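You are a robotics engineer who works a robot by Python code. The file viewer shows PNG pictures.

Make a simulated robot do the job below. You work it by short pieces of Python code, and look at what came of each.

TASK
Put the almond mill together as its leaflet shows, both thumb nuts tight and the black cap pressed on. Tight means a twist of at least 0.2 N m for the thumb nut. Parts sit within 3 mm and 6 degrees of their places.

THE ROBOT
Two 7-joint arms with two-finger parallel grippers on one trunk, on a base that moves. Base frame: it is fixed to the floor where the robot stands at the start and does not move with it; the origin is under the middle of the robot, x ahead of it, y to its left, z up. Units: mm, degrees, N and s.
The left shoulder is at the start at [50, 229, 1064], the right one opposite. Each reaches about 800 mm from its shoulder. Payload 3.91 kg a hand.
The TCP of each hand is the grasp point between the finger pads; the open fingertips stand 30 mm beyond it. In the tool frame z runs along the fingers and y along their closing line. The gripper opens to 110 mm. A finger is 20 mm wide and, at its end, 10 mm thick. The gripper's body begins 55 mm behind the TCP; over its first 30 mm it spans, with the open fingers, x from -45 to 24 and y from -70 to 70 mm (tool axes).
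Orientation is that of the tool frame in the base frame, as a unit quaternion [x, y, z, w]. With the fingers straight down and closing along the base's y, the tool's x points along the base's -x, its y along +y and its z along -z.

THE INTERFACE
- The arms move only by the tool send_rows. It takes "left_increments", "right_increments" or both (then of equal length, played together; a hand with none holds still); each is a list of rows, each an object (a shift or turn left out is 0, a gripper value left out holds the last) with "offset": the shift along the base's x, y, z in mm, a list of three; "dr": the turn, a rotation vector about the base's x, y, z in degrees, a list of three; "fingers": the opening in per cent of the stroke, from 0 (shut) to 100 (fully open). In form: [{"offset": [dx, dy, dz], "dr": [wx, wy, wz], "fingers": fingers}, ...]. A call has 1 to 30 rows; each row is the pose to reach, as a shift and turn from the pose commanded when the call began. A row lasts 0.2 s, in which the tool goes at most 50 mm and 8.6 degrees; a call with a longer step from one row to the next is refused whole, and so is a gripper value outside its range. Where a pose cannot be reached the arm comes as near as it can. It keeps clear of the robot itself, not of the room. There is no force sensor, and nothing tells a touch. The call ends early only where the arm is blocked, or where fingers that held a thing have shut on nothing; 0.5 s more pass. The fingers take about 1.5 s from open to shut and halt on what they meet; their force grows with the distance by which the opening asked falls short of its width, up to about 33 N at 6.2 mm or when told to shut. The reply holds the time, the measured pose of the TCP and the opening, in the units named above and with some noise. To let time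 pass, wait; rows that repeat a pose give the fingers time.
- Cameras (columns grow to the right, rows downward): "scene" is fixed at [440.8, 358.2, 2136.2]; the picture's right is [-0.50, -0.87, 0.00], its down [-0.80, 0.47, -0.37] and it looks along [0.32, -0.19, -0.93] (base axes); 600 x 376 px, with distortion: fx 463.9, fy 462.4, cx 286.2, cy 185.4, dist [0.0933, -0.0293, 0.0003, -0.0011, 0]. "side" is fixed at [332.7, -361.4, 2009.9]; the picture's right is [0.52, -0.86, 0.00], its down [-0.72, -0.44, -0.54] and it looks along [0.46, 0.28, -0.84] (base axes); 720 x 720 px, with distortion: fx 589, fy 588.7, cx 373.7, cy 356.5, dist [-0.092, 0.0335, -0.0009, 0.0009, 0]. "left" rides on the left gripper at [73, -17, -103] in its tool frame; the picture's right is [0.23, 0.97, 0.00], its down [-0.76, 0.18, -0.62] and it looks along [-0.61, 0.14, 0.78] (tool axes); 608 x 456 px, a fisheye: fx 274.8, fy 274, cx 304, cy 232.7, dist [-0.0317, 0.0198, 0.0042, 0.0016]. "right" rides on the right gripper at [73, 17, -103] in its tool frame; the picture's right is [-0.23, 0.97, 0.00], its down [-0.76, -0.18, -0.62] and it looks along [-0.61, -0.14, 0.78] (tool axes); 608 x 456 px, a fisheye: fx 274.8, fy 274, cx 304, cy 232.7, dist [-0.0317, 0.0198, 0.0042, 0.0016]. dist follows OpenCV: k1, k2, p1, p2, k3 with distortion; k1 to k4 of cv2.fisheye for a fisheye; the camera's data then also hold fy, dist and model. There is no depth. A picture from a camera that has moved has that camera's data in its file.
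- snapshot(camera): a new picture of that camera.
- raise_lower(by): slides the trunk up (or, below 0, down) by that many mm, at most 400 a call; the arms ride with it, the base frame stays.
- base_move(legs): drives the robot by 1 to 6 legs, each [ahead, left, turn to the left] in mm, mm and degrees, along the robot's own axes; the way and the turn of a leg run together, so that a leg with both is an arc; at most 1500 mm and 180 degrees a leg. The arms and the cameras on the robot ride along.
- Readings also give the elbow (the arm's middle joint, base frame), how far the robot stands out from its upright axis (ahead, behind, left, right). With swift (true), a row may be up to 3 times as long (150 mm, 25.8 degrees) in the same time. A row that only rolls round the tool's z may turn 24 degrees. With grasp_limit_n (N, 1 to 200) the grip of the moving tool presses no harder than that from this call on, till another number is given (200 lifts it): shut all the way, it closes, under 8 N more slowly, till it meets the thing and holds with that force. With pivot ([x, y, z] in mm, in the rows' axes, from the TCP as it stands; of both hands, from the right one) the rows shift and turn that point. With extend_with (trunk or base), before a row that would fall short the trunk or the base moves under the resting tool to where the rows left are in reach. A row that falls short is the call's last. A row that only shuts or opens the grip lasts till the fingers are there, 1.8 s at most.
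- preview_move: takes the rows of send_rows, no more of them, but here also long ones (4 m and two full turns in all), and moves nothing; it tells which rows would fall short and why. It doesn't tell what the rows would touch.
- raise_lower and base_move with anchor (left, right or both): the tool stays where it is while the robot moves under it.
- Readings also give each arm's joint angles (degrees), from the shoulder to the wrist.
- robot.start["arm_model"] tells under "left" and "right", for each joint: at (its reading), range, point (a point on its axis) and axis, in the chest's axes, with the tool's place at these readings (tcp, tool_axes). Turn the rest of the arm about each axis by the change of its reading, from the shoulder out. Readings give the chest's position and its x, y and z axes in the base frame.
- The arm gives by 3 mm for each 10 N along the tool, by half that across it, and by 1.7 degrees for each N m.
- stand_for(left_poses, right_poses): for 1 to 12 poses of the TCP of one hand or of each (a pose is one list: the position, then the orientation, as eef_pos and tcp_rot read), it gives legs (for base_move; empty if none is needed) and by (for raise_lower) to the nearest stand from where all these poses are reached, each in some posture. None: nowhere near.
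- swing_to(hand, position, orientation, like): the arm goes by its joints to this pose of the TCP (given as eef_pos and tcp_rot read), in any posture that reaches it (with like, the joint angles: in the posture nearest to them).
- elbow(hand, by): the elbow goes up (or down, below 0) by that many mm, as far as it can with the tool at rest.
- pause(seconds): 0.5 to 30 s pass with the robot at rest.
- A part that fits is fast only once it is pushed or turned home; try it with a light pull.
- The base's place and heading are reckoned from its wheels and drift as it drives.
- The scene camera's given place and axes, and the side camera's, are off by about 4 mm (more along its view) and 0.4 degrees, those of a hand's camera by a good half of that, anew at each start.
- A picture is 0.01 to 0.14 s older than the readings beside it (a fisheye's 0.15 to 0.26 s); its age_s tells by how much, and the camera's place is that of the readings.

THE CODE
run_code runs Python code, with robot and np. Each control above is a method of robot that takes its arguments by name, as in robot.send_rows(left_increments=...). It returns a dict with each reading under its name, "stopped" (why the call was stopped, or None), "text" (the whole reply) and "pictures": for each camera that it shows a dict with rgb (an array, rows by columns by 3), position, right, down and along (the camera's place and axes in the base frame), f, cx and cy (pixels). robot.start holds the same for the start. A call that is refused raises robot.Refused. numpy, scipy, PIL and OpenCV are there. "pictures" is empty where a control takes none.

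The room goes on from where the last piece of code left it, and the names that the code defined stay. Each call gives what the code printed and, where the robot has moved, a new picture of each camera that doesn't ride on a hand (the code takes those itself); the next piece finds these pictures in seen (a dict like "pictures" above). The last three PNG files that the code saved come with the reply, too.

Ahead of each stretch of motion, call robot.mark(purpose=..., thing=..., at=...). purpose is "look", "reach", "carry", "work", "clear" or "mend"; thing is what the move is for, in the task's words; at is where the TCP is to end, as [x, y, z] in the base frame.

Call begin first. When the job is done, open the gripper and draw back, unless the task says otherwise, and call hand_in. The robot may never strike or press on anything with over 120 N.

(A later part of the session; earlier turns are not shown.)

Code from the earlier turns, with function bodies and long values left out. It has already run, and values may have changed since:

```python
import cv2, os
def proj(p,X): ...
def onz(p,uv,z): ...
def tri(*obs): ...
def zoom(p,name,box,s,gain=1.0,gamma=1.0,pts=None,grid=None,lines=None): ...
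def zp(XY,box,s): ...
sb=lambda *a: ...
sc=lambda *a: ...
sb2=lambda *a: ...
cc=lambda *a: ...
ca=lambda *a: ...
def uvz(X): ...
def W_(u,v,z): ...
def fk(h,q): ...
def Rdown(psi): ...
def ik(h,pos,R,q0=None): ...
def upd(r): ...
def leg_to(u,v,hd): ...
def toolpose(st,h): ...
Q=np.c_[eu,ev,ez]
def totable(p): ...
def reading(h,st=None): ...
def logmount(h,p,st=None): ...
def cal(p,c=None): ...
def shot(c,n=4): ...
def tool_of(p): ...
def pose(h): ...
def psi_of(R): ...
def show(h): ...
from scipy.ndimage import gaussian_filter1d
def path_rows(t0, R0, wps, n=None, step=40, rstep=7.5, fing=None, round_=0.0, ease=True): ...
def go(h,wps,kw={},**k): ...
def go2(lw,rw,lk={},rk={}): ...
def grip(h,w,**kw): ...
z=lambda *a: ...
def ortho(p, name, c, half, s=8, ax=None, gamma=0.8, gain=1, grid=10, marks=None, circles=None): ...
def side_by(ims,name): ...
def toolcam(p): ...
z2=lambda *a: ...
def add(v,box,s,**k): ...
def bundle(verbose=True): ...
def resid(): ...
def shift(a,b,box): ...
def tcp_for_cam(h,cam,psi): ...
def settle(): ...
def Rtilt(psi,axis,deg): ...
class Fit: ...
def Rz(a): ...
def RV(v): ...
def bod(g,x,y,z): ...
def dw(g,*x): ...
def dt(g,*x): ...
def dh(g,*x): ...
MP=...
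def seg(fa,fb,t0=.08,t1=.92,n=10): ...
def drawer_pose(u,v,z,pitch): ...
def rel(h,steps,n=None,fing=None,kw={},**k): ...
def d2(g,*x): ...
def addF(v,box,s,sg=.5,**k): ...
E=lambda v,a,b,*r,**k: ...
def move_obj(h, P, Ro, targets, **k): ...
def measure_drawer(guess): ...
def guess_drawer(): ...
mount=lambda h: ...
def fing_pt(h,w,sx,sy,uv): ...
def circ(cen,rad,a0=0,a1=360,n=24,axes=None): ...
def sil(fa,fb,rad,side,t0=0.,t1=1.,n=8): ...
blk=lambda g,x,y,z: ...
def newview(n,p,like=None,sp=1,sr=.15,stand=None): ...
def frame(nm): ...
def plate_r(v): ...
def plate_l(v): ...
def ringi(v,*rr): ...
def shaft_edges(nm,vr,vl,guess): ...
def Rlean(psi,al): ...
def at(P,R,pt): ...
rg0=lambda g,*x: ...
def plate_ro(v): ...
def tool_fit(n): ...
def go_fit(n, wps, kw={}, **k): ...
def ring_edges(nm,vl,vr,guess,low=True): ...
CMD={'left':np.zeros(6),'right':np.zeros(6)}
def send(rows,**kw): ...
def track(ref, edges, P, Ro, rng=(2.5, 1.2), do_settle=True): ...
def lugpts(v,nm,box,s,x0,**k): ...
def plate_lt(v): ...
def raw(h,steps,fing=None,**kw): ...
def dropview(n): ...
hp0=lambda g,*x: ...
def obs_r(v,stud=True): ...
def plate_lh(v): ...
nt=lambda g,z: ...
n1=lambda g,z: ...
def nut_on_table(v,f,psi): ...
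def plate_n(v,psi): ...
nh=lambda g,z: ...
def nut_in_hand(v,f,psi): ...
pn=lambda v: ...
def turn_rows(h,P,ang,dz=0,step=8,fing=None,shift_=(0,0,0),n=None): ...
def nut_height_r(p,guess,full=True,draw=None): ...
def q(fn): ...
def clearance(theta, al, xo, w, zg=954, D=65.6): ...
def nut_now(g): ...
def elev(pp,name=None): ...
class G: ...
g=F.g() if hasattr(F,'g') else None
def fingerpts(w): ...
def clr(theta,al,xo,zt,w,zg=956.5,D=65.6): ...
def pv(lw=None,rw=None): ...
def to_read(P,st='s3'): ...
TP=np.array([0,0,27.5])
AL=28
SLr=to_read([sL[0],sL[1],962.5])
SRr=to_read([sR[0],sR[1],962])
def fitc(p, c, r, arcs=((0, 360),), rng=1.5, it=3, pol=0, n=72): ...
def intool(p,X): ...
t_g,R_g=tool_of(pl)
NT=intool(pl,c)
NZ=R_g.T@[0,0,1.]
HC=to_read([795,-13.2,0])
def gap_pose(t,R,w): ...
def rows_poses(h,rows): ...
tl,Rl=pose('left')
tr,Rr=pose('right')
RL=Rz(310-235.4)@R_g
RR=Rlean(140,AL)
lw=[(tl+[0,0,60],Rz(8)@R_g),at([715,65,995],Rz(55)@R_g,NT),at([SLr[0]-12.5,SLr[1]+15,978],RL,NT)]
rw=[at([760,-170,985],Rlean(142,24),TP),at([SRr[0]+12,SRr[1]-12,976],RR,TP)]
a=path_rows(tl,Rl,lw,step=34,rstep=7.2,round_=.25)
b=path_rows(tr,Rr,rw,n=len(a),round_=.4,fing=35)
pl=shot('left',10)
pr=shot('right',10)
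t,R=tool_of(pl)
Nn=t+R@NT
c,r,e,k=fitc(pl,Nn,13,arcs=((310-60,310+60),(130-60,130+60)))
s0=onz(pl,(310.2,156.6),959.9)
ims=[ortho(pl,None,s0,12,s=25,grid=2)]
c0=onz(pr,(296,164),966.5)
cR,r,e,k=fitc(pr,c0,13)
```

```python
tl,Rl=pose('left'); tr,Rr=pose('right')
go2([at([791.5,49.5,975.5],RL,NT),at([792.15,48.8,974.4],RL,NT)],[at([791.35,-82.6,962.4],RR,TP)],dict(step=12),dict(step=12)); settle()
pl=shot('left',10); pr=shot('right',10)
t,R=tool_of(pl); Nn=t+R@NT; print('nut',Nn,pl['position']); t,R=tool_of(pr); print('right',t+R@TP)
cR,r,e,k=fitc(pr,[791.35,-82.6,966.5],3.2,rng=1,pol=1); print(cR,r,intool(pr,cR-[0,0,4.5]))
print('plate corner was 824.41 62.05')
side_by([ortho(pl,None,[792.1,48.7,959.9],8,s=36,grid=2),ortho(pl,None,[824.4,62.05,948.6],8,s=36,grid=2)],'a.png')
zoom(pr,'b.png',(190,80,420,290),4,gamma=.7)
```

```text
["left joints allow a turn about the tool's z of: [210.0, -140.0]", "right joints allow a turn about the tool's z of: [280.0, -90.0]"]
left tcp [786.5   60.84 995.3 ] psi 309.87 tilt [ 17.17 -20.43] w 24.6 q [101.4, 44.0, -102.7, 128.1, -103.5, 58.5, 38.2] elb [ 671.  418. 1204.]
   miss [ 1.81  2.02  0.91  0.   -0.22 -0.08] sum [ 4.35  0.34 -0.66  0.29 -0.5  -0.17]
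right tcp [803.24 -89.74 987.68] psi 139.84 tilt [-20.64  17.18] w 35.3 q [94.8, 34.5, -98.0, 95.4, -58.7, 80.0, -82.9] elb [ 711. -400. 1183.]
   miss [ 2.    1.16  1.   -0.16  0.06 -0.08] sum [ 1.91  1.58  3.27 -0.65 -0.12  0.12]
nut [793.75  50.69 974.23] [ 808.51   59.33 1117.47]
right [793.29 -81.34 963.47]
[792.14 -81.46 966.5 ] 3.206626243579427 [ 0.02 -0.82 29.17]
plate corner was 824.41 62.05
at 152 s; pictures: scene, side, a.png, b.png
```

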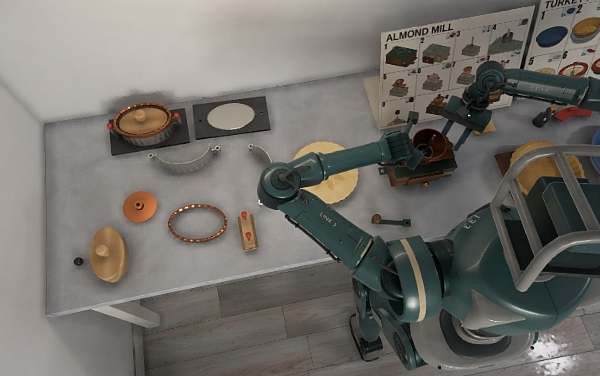

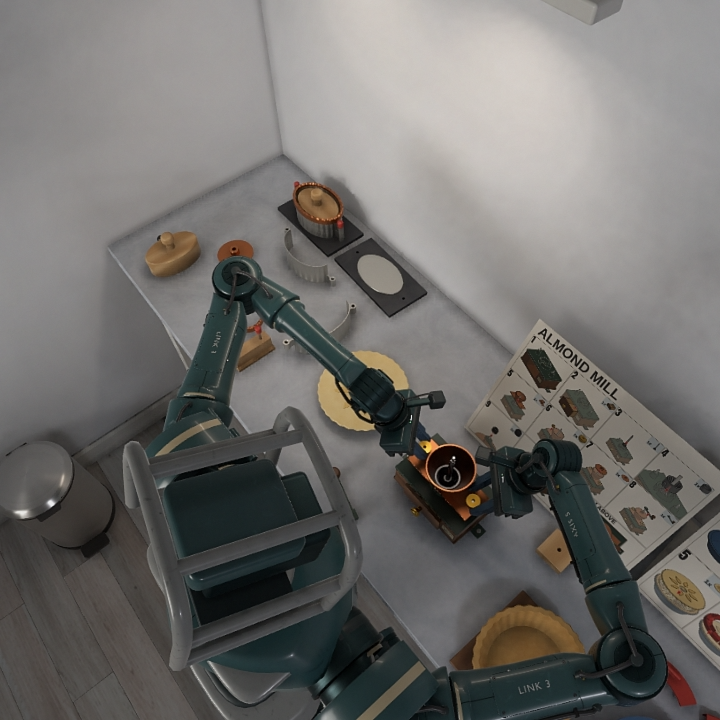

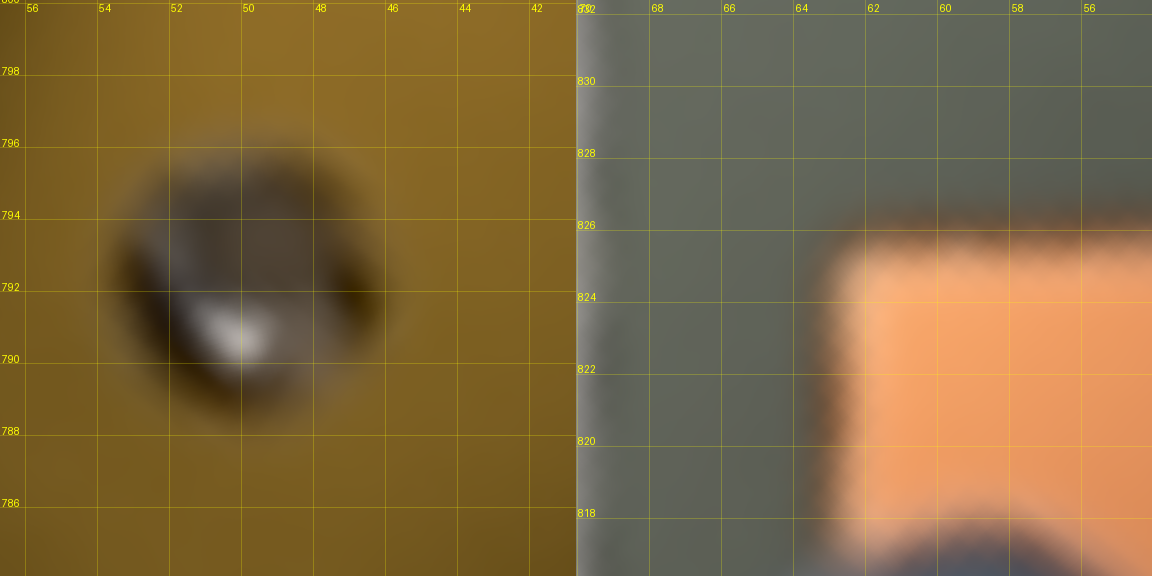

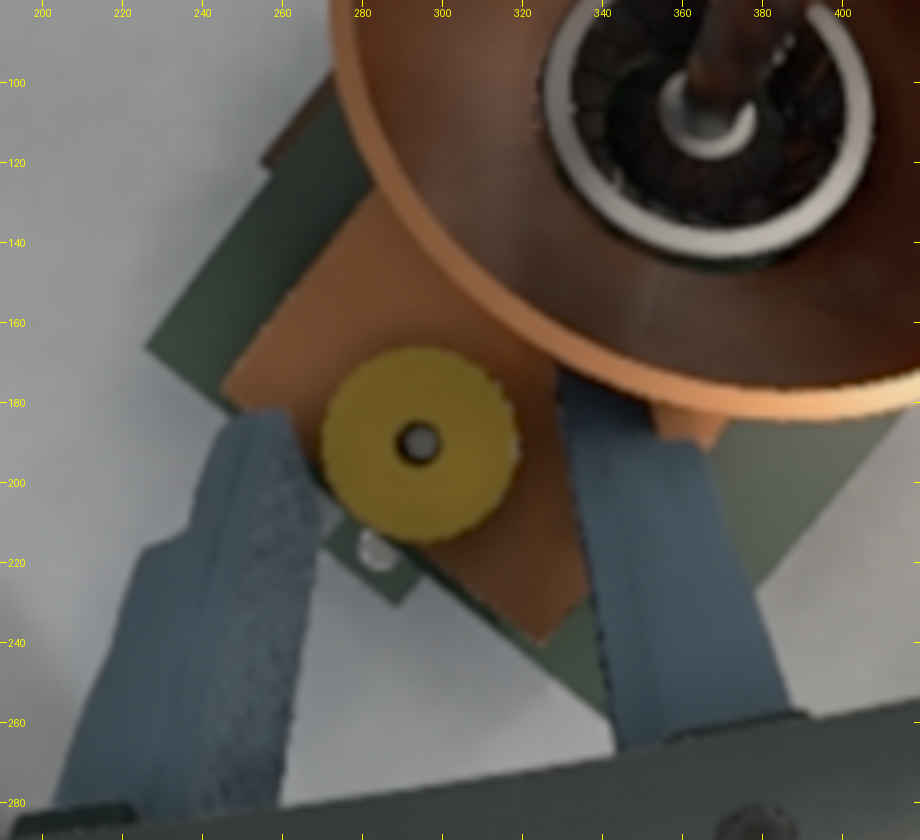

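```python
raw('left',[(-.3,-1.25,-.6),(-.3,-1.25,-1.2)])
pl=shot('left',10); t,R=tool_of(pl); Nn=t+R@NT; print('nut',Nn,R@NZ)
side_by([ortho(pl,None,[792.1,48.7,959.9],8,s=36,grid=2),ortho(pl,None,[824.4,62.05,948.6],8,s=36,grid=2)],'a.png')
```

```text
["left joints allow a turn about the tool's z of: [210.0, -140.0]"]
left tcp [787.02  59.55 993.51] psi 309.82 tilt [ 17.14 -20.45] w 24.6 q [101.2, 43.7, -102.7, 127.9, -103.7, 58.5, 38.4] elb [ 668.  416. 1206.]
   miss [ 1.09  0.06  0.52 -0.    0.06  0.07] sum [ 5.44  0.4  -0.14  0.29 -0.44 -0.1 ]
nut [794.53  49.51 973.55] [-0.  0.  1.]
at 153 s; pictures: scene, side, a.png
```

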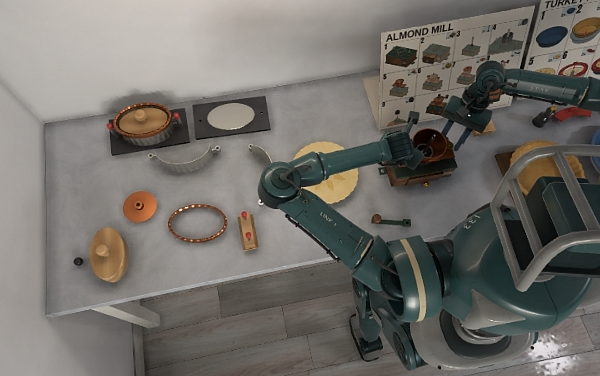

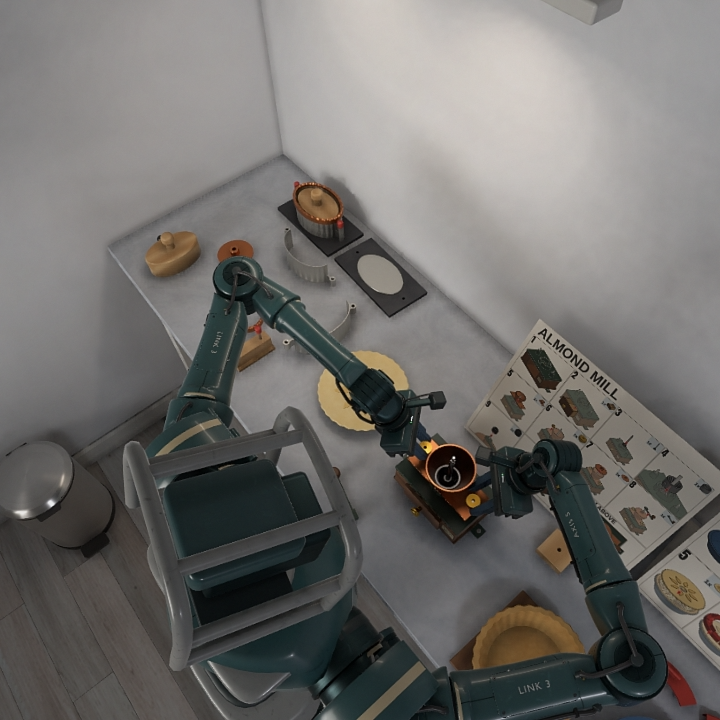

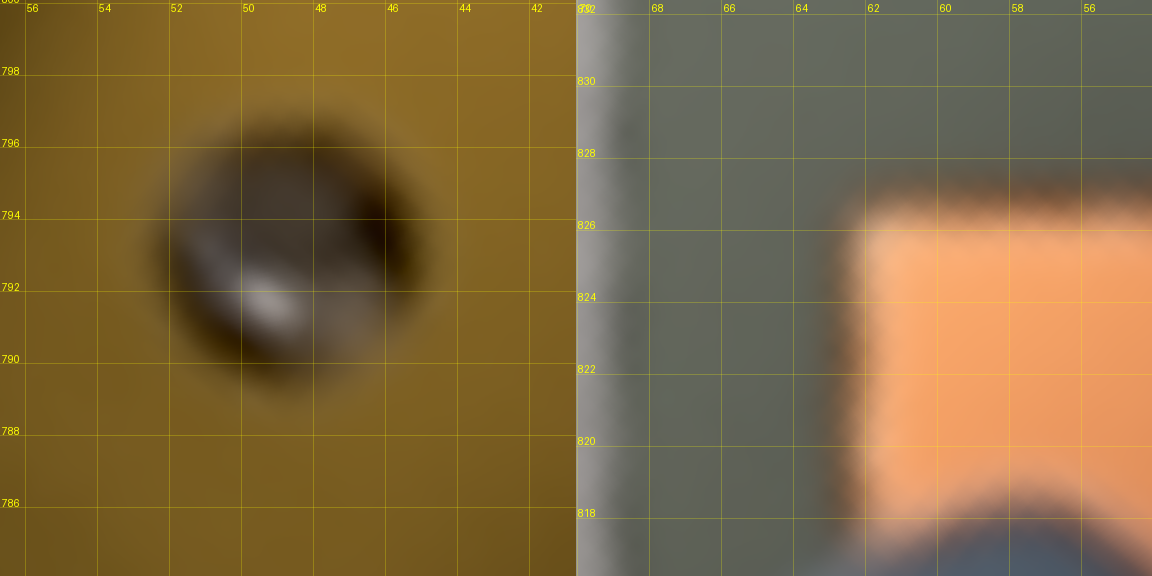

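```python
raw('left',[(-.2,-.5,-1.2),(-.2,-.5,-2.6),(-.2,-.5,-4.0)])
pl=shot('left',10); t,R=tool_of(pl); Nn=t+R@NT; print('nut',Nn,R@NZ, fitc(pl,Nn,13,arcs=((310-60,310+60),(130-60,130+60))))
side_by([ortho(pl,None,[792.1,48.7,959.9],8,s=36,grid=2),ortho(pl,None,[824.4,62.05,948.6],8,s=36,grid=2)],'a.png')
```

```text
["left joints allow a turn about the tool's z of: [220.0, -140.0]"]
left tcp [785.33  58.21 989.  ] psi 309.70 tilt [ 17.14 -20.35] w 24.6 q [100.6, 43.4, -103.0, 128.0, -104.7, 58.4, 39.0] elb [ 672.  416. 1207.]
   miss [-1.49 -0.83 -0.51  0.14 -0.03 -0.07] sum [ 3.95 -0.43 -0.64  0.42 -0.47 -0.16]
nut [792.84  48.22 969.02] [-0. -0.  1.] (array([792.81,  48.23, 969.02]), np.float64(13.205349173346608), 0.10475923236091056, 45)
at 154 s; pictures: scene, side, a.png
```

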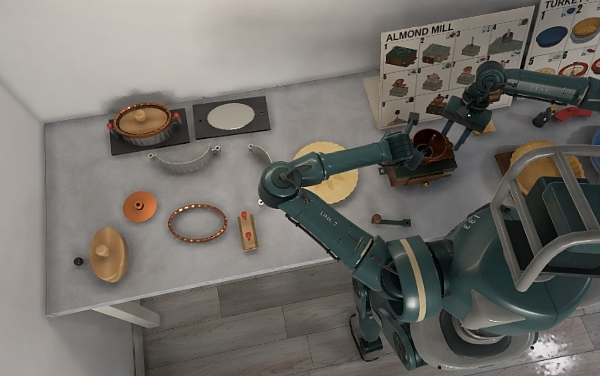

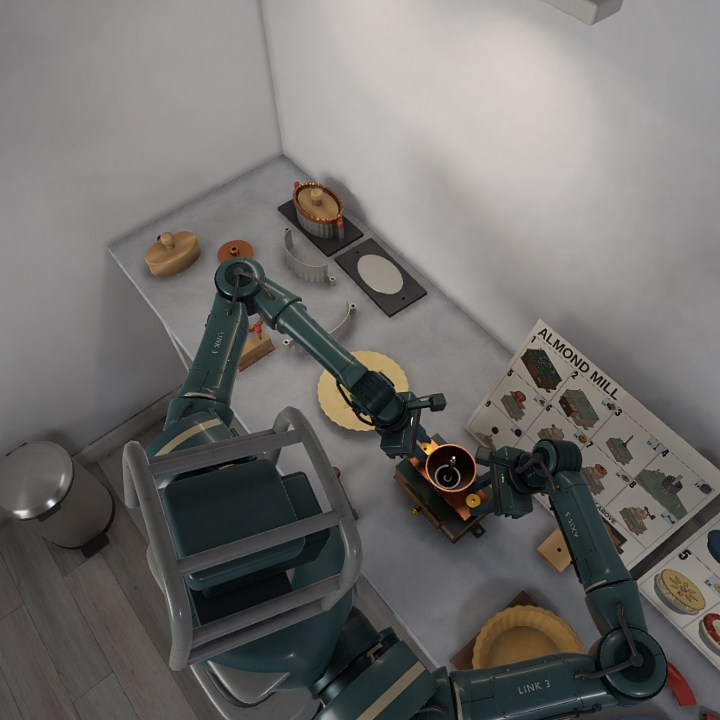

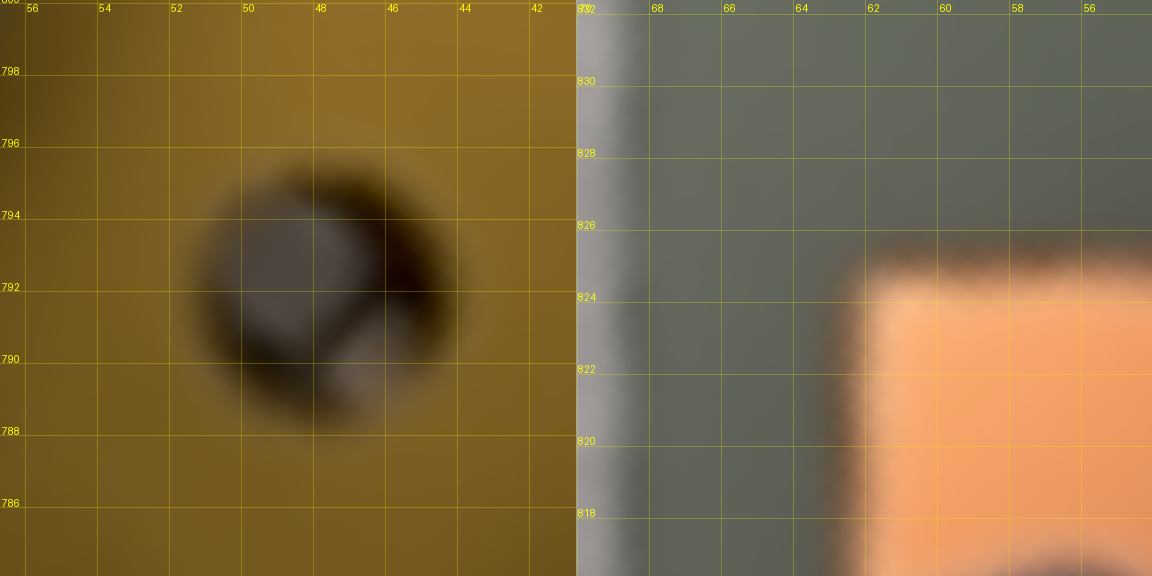

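```python
def rr_(d,f=None):
    r={'offset':(Q@np.array(d,float)).tolist()}
    if f is not None: r['fingers']=f/1.1
    return r
send({'left':[rr_((0,0,-1.6)),rr_((0,0,-3.2)),rr_((0,0,-3.2))],'right':[rr_((-.9,0,-1.3)),rr_((-.9,0,-1.3)),rr_((-.9,0,-1.3),0)]})
pl=shot('left',10); t,R=tool_of(pl); Nn=t+R@NT; print('nut',Nn,R@NZ, fitc(pl,Nn,13,arcs=((310-60,310+60),(130-60,130+60))))
pr=shot('right',10); cR,r,e,k=fitc(pr,[791.8,-82,966.5],3.2,rng=1,pol=1); print(cR,r,intool(pr,cR-[0,0,4.5]), fitc(pr,cR,13,arcs=((140-60,140+60),(320-60,320+60))))
side_by([zoom(pl,'a.png',(250,140,360,250),5,gamma=.7),zoom(pr,'a.png',(250,140,360,250),5,gamma=.7)],'a.png')
```

```text
["left joints allow a turn about the tool's z of: [220.0, -140.0]", "right joints allow a turn about the tool's z of: [280.0, -90.0]"]
left tcp [786.69  59.8  986.2 ] psi 309.65 tilt [ 17.13 -20.39] w 24.6 q [100.3, 43.5, -103.2, 127.9, -105.0, 58.1, 38.8] elb [ 670.  413. 1203.]
   miss [ 1.36  1.59  0.4  -0.03 -0.01 -0.05] sum [ 5.31  1.16 -0.25  0.4  -0.48 -0.22]
right tcp [801.13 -90.27 985.69] psi 140.25 tilt [-20.6   17.53] w 24.7 q [94.5, 35.0, -97.9, 95.9, -58.8, 79.5, -83.2] elb [ 708. -403. 1184.]
   miss [-1.08 -0.73 -0.87  0.44 -0.05  0.17] sum [ 0.83  0.85  2.39 -0.22 -0.17  0.29]
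nut [794.19  49.79 966.22] [-0. -0.  1.] (array([794.07,  49.81, 966.22]), np.float64(13.158547228429066), 0.09671541409072937, 45)
[791.82 -81.18 966.5 ] 3.2218685523679134 [ 0.25  0.89 27.01] (array([791.78, -81.24, 966.5 ]), np.float64(12.966205238729948), 0.0861708304660942, 44)
at 155 s; pictures: scene, side, a.png
```

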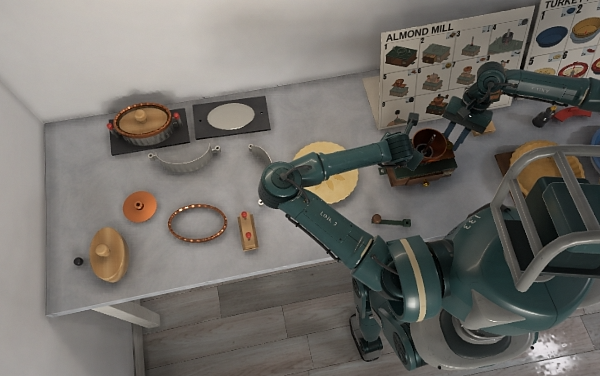

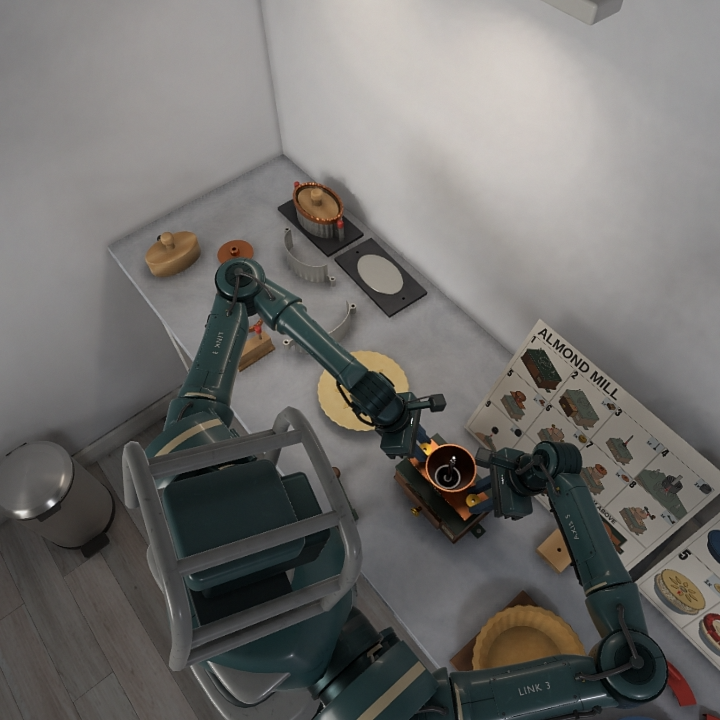

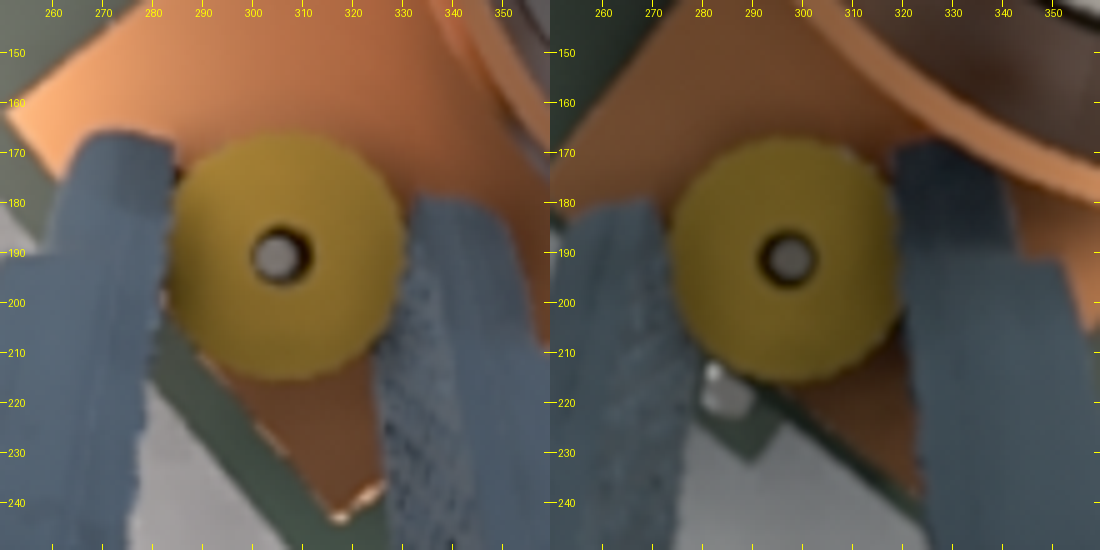

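```python
def turn2(h,ang,n,dz0=0,dz=0,tp=TP,ease=True):
    t,R=pose(h); r=-R@tp; w=np.ones(n)
    if ease: w[[0,-1]]=.6
    rows=[]
    for i,f in enumerate(np.cumsum(w)/w.sum()):
        off=(Rz(ang*f)-np.eye(3))@r+[0,0,dz0*min(1,(i+1)/2)+dz*f]
        rows.append({'offset':(Q@off).tolist(),'dr':[0,0,float(ang*f)]})
    return rows
robot.mark(purpose='work',thing='thumb nuts',at=W_(*pose('left')[0]).tolist())
send({'left':turn2('left',-91,13,dz0=-2,dz=-.3),'right':turn2('right',-101,13,dz=-.3)}); settle()
def nutpic(h,z):
    p=shot(h,8); t,R=tool_of(p); P=t+R@TP; psi=np.degrees(np.arctan2(R[1,0],R[0,0]))
    c,r,e,k=fitc(p,[P[0],P[1],z],13,arcs=((psi-55,psi+55),(psi+125,psi+235)),rng=2.5); ch,rh,e,k=fitc(p,c,3.2,rng=.8,pol=1)
    print(h,'TP',P,'nut',ch,'in tool',intool(p,ch-[0,0,4.5]),'R %.2f'%r)
    return p,ch
pl,_=nutpic('left',966); pr,_=nutpic('right',966.2)
side_by([zoom(pl,'a.png',(220,110,390,280),3.5,gamma=.7),zoom(pr,'a.png',(220,110,390,280),3.5,gamma=.7)],'a.png')
```

```text
["left joints allow a turn about the tool's z of: [90.0, -280.0]", "right joints allow a turn about the tool's z of: [120.0, -250.0]"]
left tcp [802.47  56.5  985.38] psi 219.16 tilt [-21.06 -16.89] w 24.5 q [91.4, 31.8, -93.9, 93.5, -61.2, 82.6, -82.4] elb [ 711.  365. 1170.]
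   miss [-2.37 -1.56  1.48 -0.    0.54  0.33] sum [ 2.94 -0.4   1.23  0.4   0.06  0.11]
right tcp [781.87 -89.71 986.45] psi 38.92 tilt [21.38 17.08] w 24.7 q [107.5, 42.7, -110.8, 131.7, -110.8, 57.7, 57.9] elb [ 676. -437. 1230.]
   miss [ 0.77  0.24  1.05  0.34 -0.18 -0.25] sum [ 1.6   1.09  3.44  0.12 -0.35  0.04]
left TP [792.35  48.39 961.12] nut [792.37  49.19 966.  ] in tool [-0.28  0.61 26.92] R 13.13
right TP [792.13 -81.55 962.28] nut [792.43 -82.28 966.2 ] in tool [-0.48  0.75 27.9 ] R 13.09
at 158 s; pictures: scene, side, a.png
```

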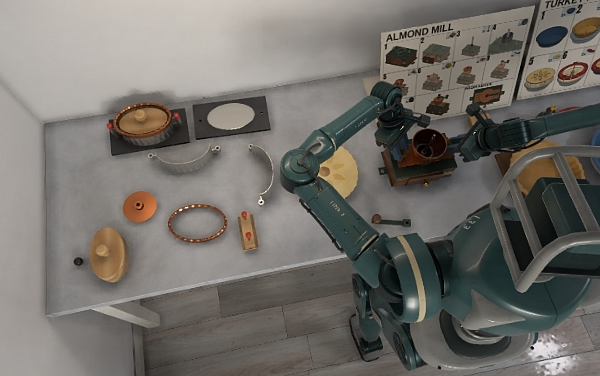

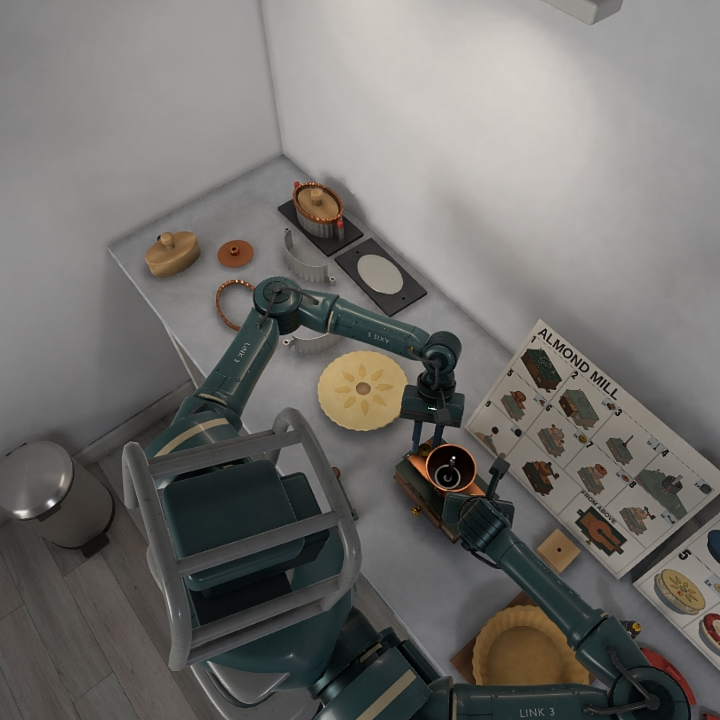

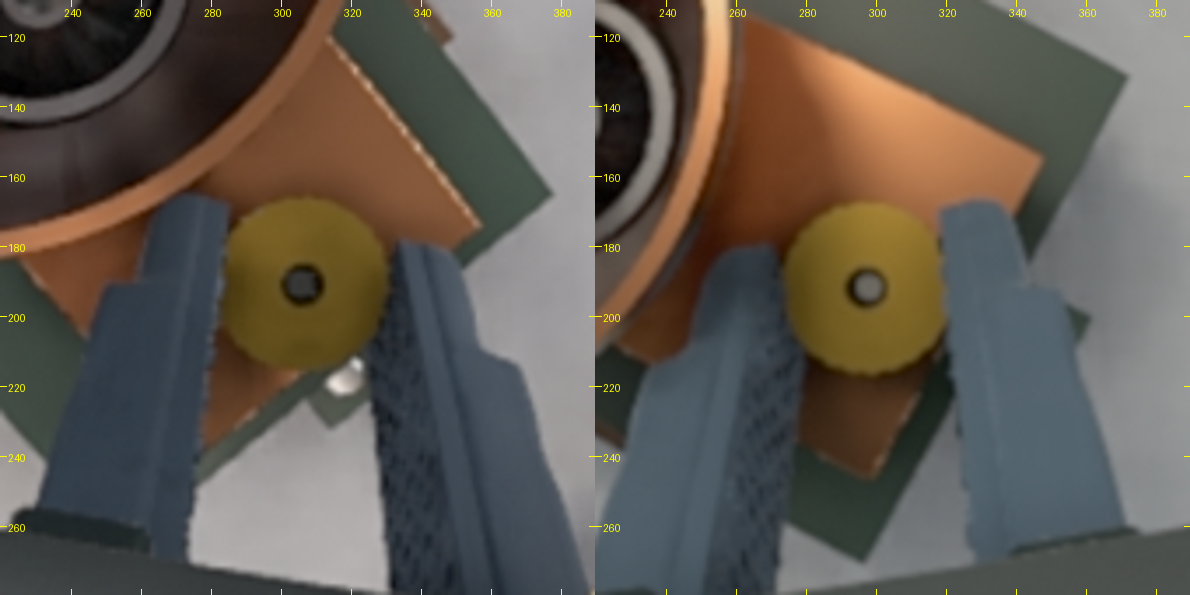

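```python
turned={'left':91,'right':178+101}; LOG=[]
def cycle_rows(h,back,fwd,sh=(0,0,0),dz=-.29,w=33,nb=14,nf=14):
    t,R=pose(h); r=-R@TP; rows=[{'offset':[0,0,0],'dr':[0,0,0],'fingers':w/1.1}]; sh=np.array(sh,float)
    def prof(n):
        k=np.ones(n); k[[0,-1]]=.6; return np.cumsum(k)/k.sum()
    row=lambda a,d:{'offset':(Q@((Rz(a)-np.eye(3))@r+d)).tolist(),'dr':[0,0,float(a)]}
    for f in prof(nb): rows.append(row(back*f,sh*f))
    rows.append(dict(row(back,sh),fingers=0))
    for f in prof(nf): rows.append(row(back-fwd*f,sh+[0,0,dz*f]))
    return rows
def nutz(h):
    p=shot(h,8); t,R=tool_of(p); P=t+R@TP; psi=np.degrees(np.arctan2(R[1,0],R[0,0])); z=P[2]+4.5
    c,r,e,k=fitc(p,[P[0],P[1],z],13,arcs=((psi-55,psi+55),(psi+125,psi+235)),rng=2.5,n=180)
    return p,P,c,p['position'][2]-(p['position'][2]-z)*13.1/r,psi%360
def cycle(spec):
    before={h:CMD[h].copy() for h in spec}; out=[]
    q(lambda:out.append(send({h:cycle_rows(h,**s) for h,s in spec.items()}))); r=out[0]
    ex=[l for l in r['text'].split('\n') if not l.startswith(('clock','left_','right_','trunk travel','robot x','stands out','chest','left joints','right joints'))]
    if r['stopped'] or ex: print('!!',r['stopped'],ex)
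    res={}
    for h,s in spec.items():
        turned[h]+=s['fwd']; p,P,c,z,psi=nutz(h); res[h]=dict(p=p,P=P,c=c,z=z,psi=psi,miss=CMD[h]-before[h],sum=CMD[h].copy(),turned=turned[h],h=h); LOG.append(res[h])
        print(h[0],turned[h],'psi %.2f'%psi,'TP',P,'nut-TP',(c-P)[:2],'ztop %.2f'%z,'sum',CMD[h])
    return res,r
for i in range(2):
    res,r=cycle({'left':dict(back=102,fwd=102),'right':dict(back=102,fwd=102)})
    if r['stopped']: break
side_by([zoom(res[h]['p'],'a.png',(220,110,390,280),3.5,gamma=.7) for h in res],'a.png'); show('left'); show('right')
```

```text
l 193 psi 218.78 TP [792.06  46.73 961.07] nut-TP [0.59 1.45] ztop 966.85 sum [ 2.67 -2.23  1.52  0.62 -0.01 -0.31]
r 381 psi 38.77 TP [791.55 -82.69 961.72] nut-TP [ 0.81 -0.04] ztop 966.41 sum [ 1.18  0.1   3.29 -0.16  0.1  -0.14]
l 295 psi 218.99 TP [792.2   47.95 959.08] nut-TP [-0.06  0.96] ztop 964.95 sum [ 2.69 -1.04 -0.12  0.79 -0.23 -0.09]
r 483 psi 39.03 TP [791.19 -82.23 961.77] nut-TP [ 0.93 -0.05] ztop 966.04 sum [ 0.92  0.46  3.64 -0.04  0.22  0.21]
left tcp [802.22  55.86 983.44] psi 218.99 tilt [-20.88 -16.46] w 24.2 q [93.1, 31.7, -96.2, 93.8, -60.1, 81.4, -83.1] elb [ 712.  366. 1176.]
right tcp [781.2  -90.39 986.05] psi 39.03 tilt [20.81 17.01] w 24.7 q [113.5, 40.6, -117.0, 131.6, -109.2, 53.1, 59.5] elb [ 671. -428. 1252.]
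at 173 s; pictures: scene, side, a.png
```

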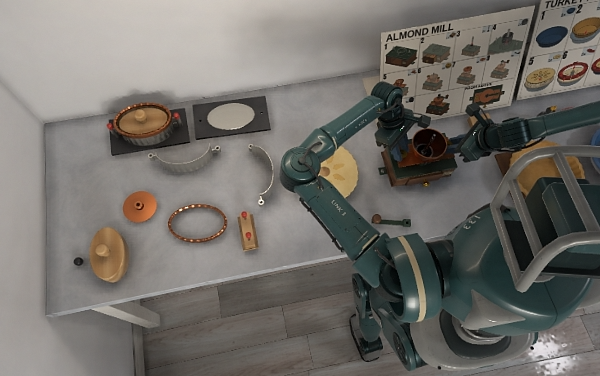

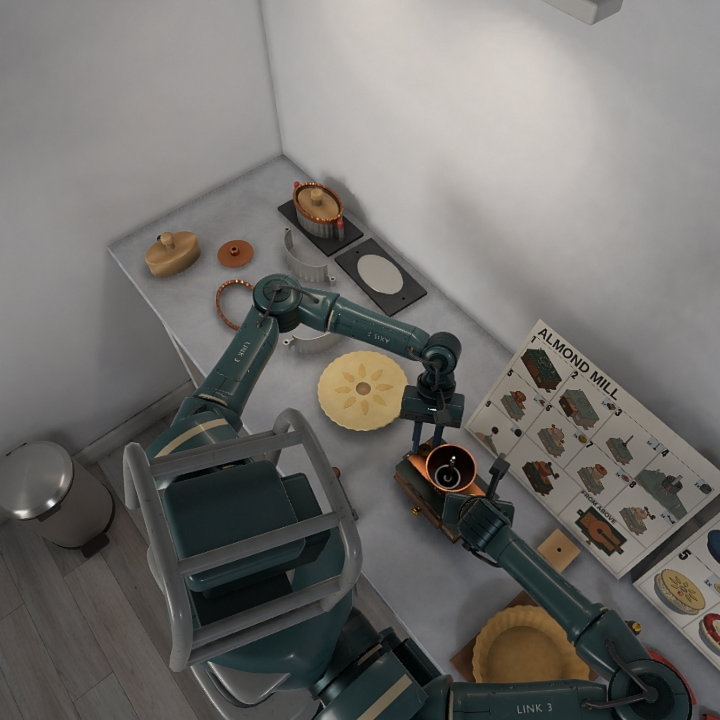

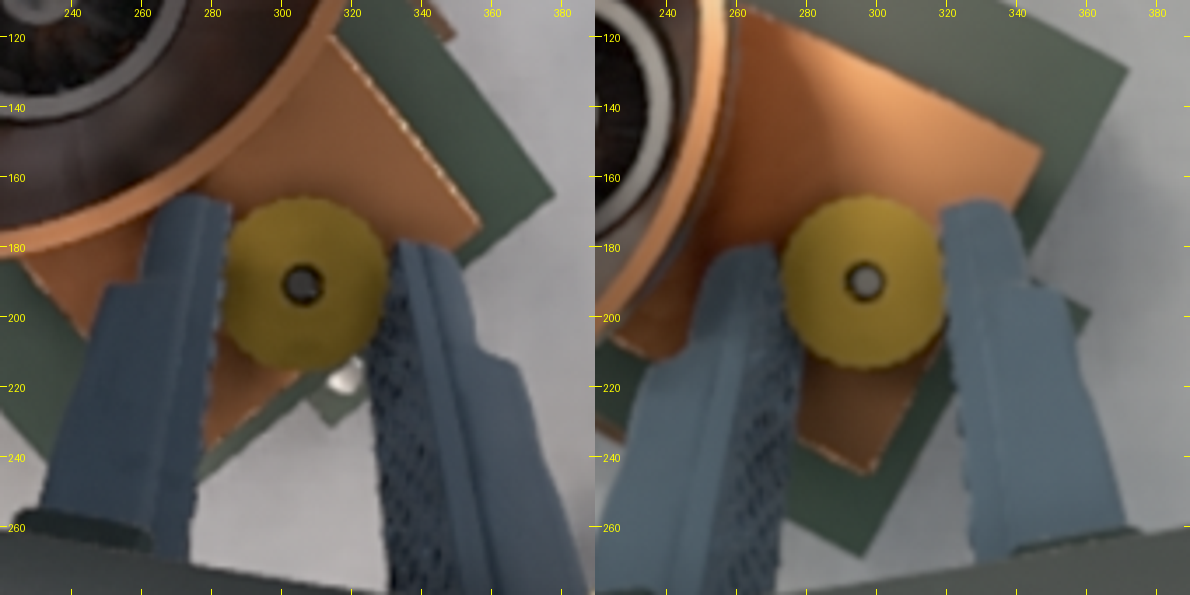

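```python
def edgepts(p,A,B,rng=1.5,n=14):
    A=np.array(A,float);B=np.array(B,float); d=(B-A)/np.linalg.norm(B-A); N=np.array([-d[1],d[0],0]); ds=np.arange(-rng-1,rng+1.01,.05)
    C=A+np.linspace(0,1,n)[:,None]*(B-A); X=C[:,None]+ds[None,:,None]*N; uv=proj(p,X.reshape(-1,3)).reshape(n,-1,2).astype(np.float32)
    pr_=cv2.remap(p['flt'].astype(np.float32),uv[...,0],uv[...,1],cv2.INTER_CUBIC); m=np.linalg.norm(gaussian_filter1d(pr_,7,axis=1,order=1),axis=2)[:,20:-20]
    return C+ds[20:-20][m.argmax(1)][:,None]*N
def relh(L,verbose=False):
    # scale of the mill's own features against the nut's
    p,c,h=L['p'],L['c'],L['h']; s=1 if h=='left' else -1
    segs={'left':[((31.6,-30),(31.6,8)),((-31.6,-26),(-31.6,-14))],'right':[((31.6,30),(31.6,-8)),((-31.6,30),(-31.6,22))]}[h]
    out=[]
    for a,b in segs:
        X=edgepts(p,[c[0]+a[0],c[1]+a[1],948.6],[c[0]+b[0],c[1]+b[1],948.6],rng=2); out.append(X)
    return out
side_by([ortho(L['p'],None,[L['c'][0],L['c'][1],948.6],(45,70),s=7,grid=10) for L in LOG[-2:]],'a.png')
```

```text
at 173 s; pictures: a.png
```

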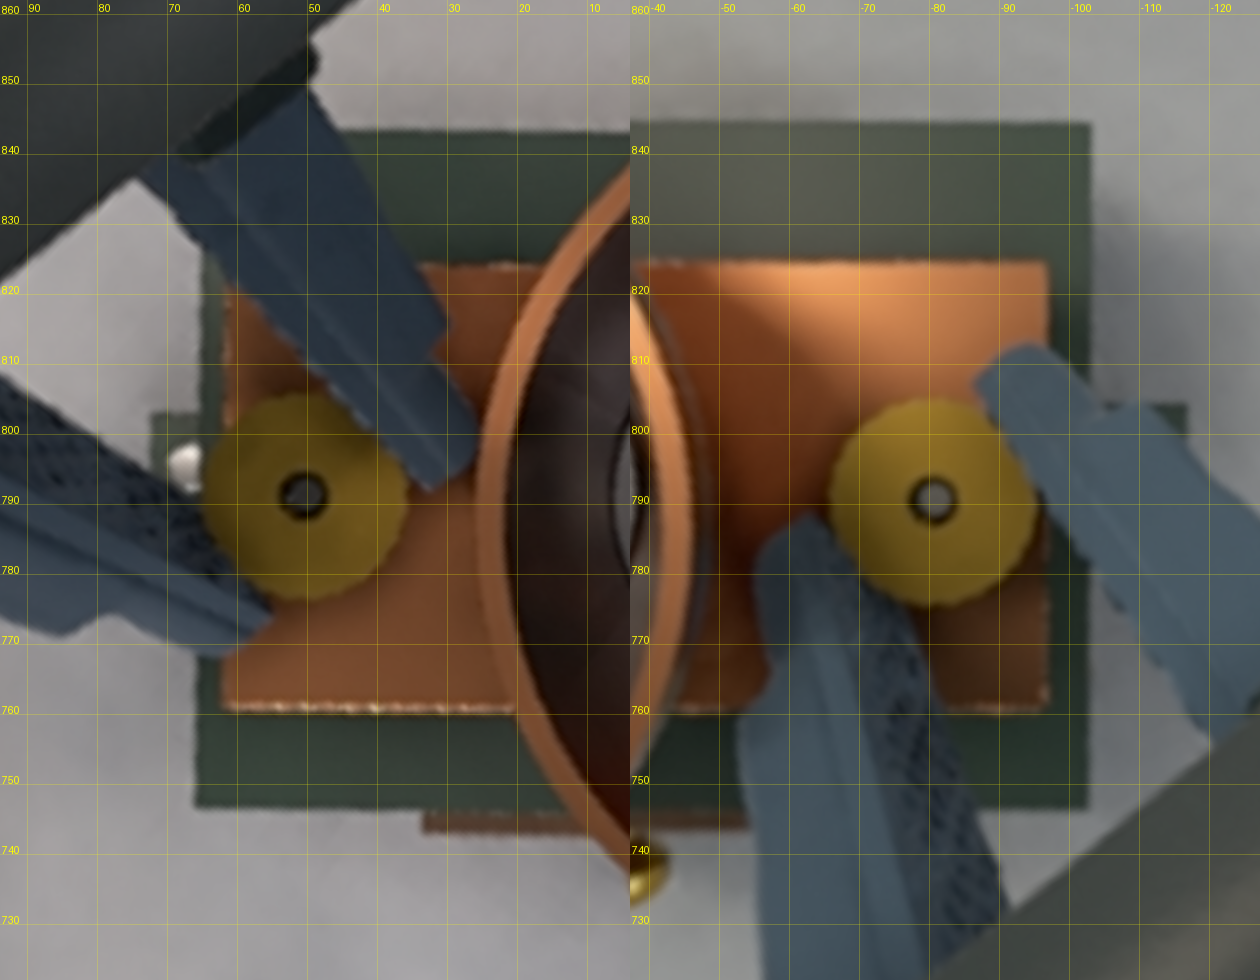

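```python
def camdz(L):
    p,c,h=L['p'],L['c'],L['h']; v0,v1=(c[1]-40,c[1]-14) if h=='left' else (c[1]-18,c[1]-4); w0,w1=(c[1]-12,c[1]+15) if h=='left' else (v0,v1)
    A=edgepts(p,[c[0]+57.7,v0,925.9],[c[0]+57.7,v1,925.9],2.5); B=edgepts(p,[c[0]-54,w0,925.9],[c[0]-54,w1,925.9],2.5)
    S=edgepts(p,[c[0]+57.7,c[1]-18,925.9],[c[0]+57.7,c[1]+40,925.9],2.5,30) if h=='right' else A
    k=np.polyfit(S[:,1],S[:,0],1)[0]
    W=np.median(A[:,0]-k*A[:,1])-np.median(B[:,0]-k*B[:,1]); H=p['position'][2]-925.9
    return H*(111.74/W-1)
def report(Ls):
    for L in Ls:
        d=camdz(L); L['zt']=L['z']+d; L['tpz']=L['P'][2]+d; print('  ',L['h'],L['turned'],'dz %.2f'%d,'nut top %.2f'%L['zt'],'TP z %.2f'%L['tpz'])
report(LOG)
for i in range(3):
    res,r=cycle({'left':dict(back=102,fwd=102,sh=(0,0,.3)),'right':dict(back=102,fwd=102)}); report(res.values())
    if r['stopped'] or any(abs(res[h]['sum'][5])>.7 for h in res): break
side_by([zoom(res[h]['p'],'a.png',(220,110,390,280),3.5,gamma=.7) for h in res],'a.png'); show('left'); show('right')
```

```text
left 193 dz -1.07 nut top 965.78 TP z 960.00
   right 381 dz -1.15 nut top 965.27 TP z 960.57
   left 295 dz 0.58 nut top 965.54 TP z 959.67
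   right 483 dz -0.71 nut top 965.34 TP z 961.06
l 397 psi 218.87 TP [792.59  49.24 960.16] nut-TP [0.07 1.24] ztop 966.81 sum [ 3.14  0.09  0.97  1.03 -0.15 -0.34]
r 585 psi 38.77 TP [792.47 -82.28 959.02] nut-TP [0.91 0.08] ztop 963.77 sum [ 2.09  0.49  1.16 -0.11  0.07 -0.13]
   left 397 dz -1.68 nut top 965.13 TP z 958.48
   right 585 dz 0.74 nut top 964.51 TP z 959.76
l 499 psi 218.90 TP [792.37  47.92 961.1 ] nut-TP [0.1  0.98] ztop 966.64 sum [ 2.95 -1.09  1.84  0.77 -0.04 -0.23]
r 687 psi 38.86 TP [793.94 -81.68 958.97] nut-TP [-0.03 -0.83] ztop 963.37 sum [ 3.49  0.87  1.3   0.33 -0.15  0.07]
   left 499 dz -2.08 nut top 964.56 TP z 959.02
   right 687 dz 1.01 nut top 964.39 TP z 959.98
l 601 psi 219.21 TP [791.68  46.82 958.58] nut-TP [0.41 1.33] ztop 964.50 sum [ 2.14 -2.14 -0.65  0.79 -0.23  0.12]
r 789 psi 38.78 TP [792.33 -80.95 960.85] nut-TP [ 0.54 -0.25] ztop 965.32 sum [ 2.02  1.82  3.6  -0.12  0.22 -0.08]
   left 601 dz -0.02 nut top 964.48 TP z 958.57
   right 789 dz -1.36 nut top 963.96 TP z 959.49
left tcp [801.67  54.76 982.94] psi 219.21 tilt [-20.82 -16.54] w 24.8 q [96.0, 31.3, -100.7, 93.9, -57.7, 78.5, -84.3] elb [ 710.  360. 1188.]
right tcp [782.31 -89.03 985.15] psi 38.78 tilt [20.89 16.84] w 24.6 q [119.8, 37.1, -124.6, 131.5, -109.2, 47.1, 63.1] elb [ 673. -414. 1283.]
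at 195 s; pictures: scene, side, a.png
```

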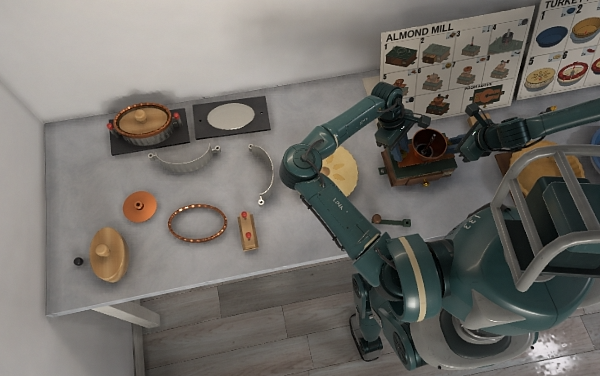

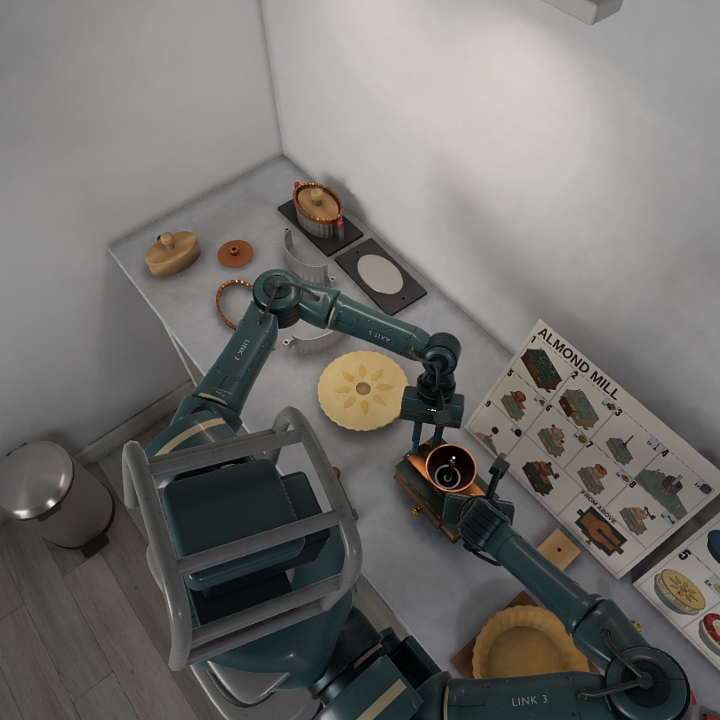

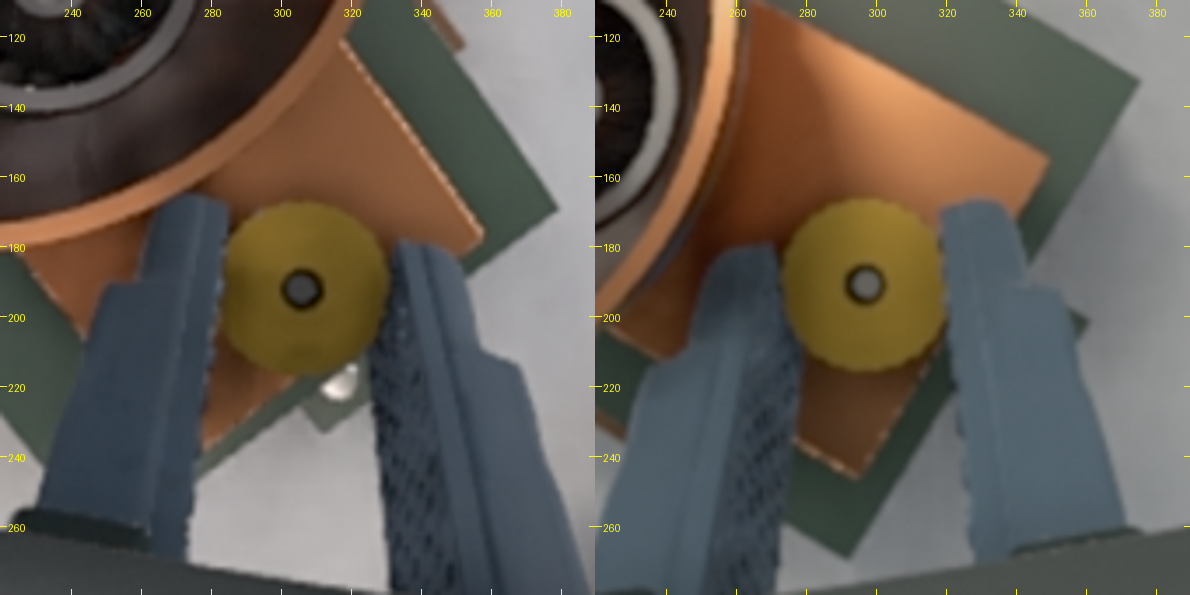

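```python
for i in range(4):
    b,f=(104,106) if i==0 else (106,106)
    res,r=cycle({'left':dict(back=b,fwd=f,sh=(0,0,.2),dz=-.32),'right':dict(back=b,fwd=f,dz=-.32)}); report(res.values())
    if r['stopped'] or any(abs(res[h]['sum'][5])>.6 for h in res): break
side_by([zoom(res[h]['p'],'a.png',(220,110,390,280),3.5,gamma=.7) for h in res],'a.png'); show('left'); show('right')
```

```text
l 707 psi 216.63 TP [792.79  47.92 958.93] nut-TP [0.61 1.3 ] ztop 964.61 sum [ 3.37 -1.02 -0.24  0.54 -0.09 -0.4 ]
r 895 psi 36.88 TP [793.05 -81.88 959.9 ] nut-TP [ 0.6  -0.27] ztop 964.52 sum [ 2.59  0.82  2.89  0.01 -0.15 -0.03]
   left 707 dz -0.03 nut top 964.57 TP z 958.90
   right 895 dz -0.50 nut top 964.02 TP z 959.40
l 813 psi 217.19 TP [792.46  49.48 959.  ] nut-TP [0.05 0.88] ztop 963.56 sum [ 2.96  0.49  0.01  0.84 -0.17  0.06]
r 1001 psi 36.99 TP [792.2  -82.37 960.62] nut-TP [ 1.12 -0.  ] ztop 964.25 sum [ 1.92  0.46  4.03 -0.31  0.24  0.06]
   left 813 dz 0.11 nut top 963.67 TP z 959.11
   right 1001 dz -0.41 nut top 963.84 TP z 960.21
l 919 psi 216.91 TP [791.17  46.66 959.83] nut-TP [0.71 1.35] ztop 964.90 sum [ 1.8  -2.39  0.91  0.83  0.05 -0.28]
r 1107 psi 36.91 TP [793.27 -81.93 959.36] nut-TP [ 0.54 -0.4 ] ztop 963.62 sum [ 2.98  0.79  3.06 -0.08  0.21  0.08]
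   left 919 dz -1.27 nut top 963.63 TP z 958.55
   right 1107 dz -0.08 nut top 963.53 TP z 959.28
l 1025 psi 216.77 TP [791.87  48.44 958.32] nut-TP [0.27 1.04] ztop 963.58 sum [ 2.49 -0.43 -0.53  0.41  0.04 -0.24]
r 1213 psi 36.64 TP [793.01 -81.25 959.34] nut-TP [ 0.04 -0.68] ztop 963.78 sum [ 2.51  1.41  3.25  0.18 -0.18 -0.21]
   left 1025 dz -0.03 nut top 963.55 TP z 958.29
   right 1213 dz -0.78 nut top 963.00 TP z 958.56
left tcp [802.3   56.12 982.58] psi 216.77 tilt [-21.72 -16.  ] w 24.9 q [99.8, 29.9, -105.8, 92.8, -53.3, 76.9, -88.9] elb [ 713.  355. 1206.]
right tcp [782.51 -89.08 983.52] psi 36.64 tilt [21.86 16.31] w 24.6 q [119.4, 36.9, -124.0, 131.9, -110.7, 48.3, 66.4] elb [ 676. -415. 1278.]
at 224 s; pictures: scene, side, a.png
```

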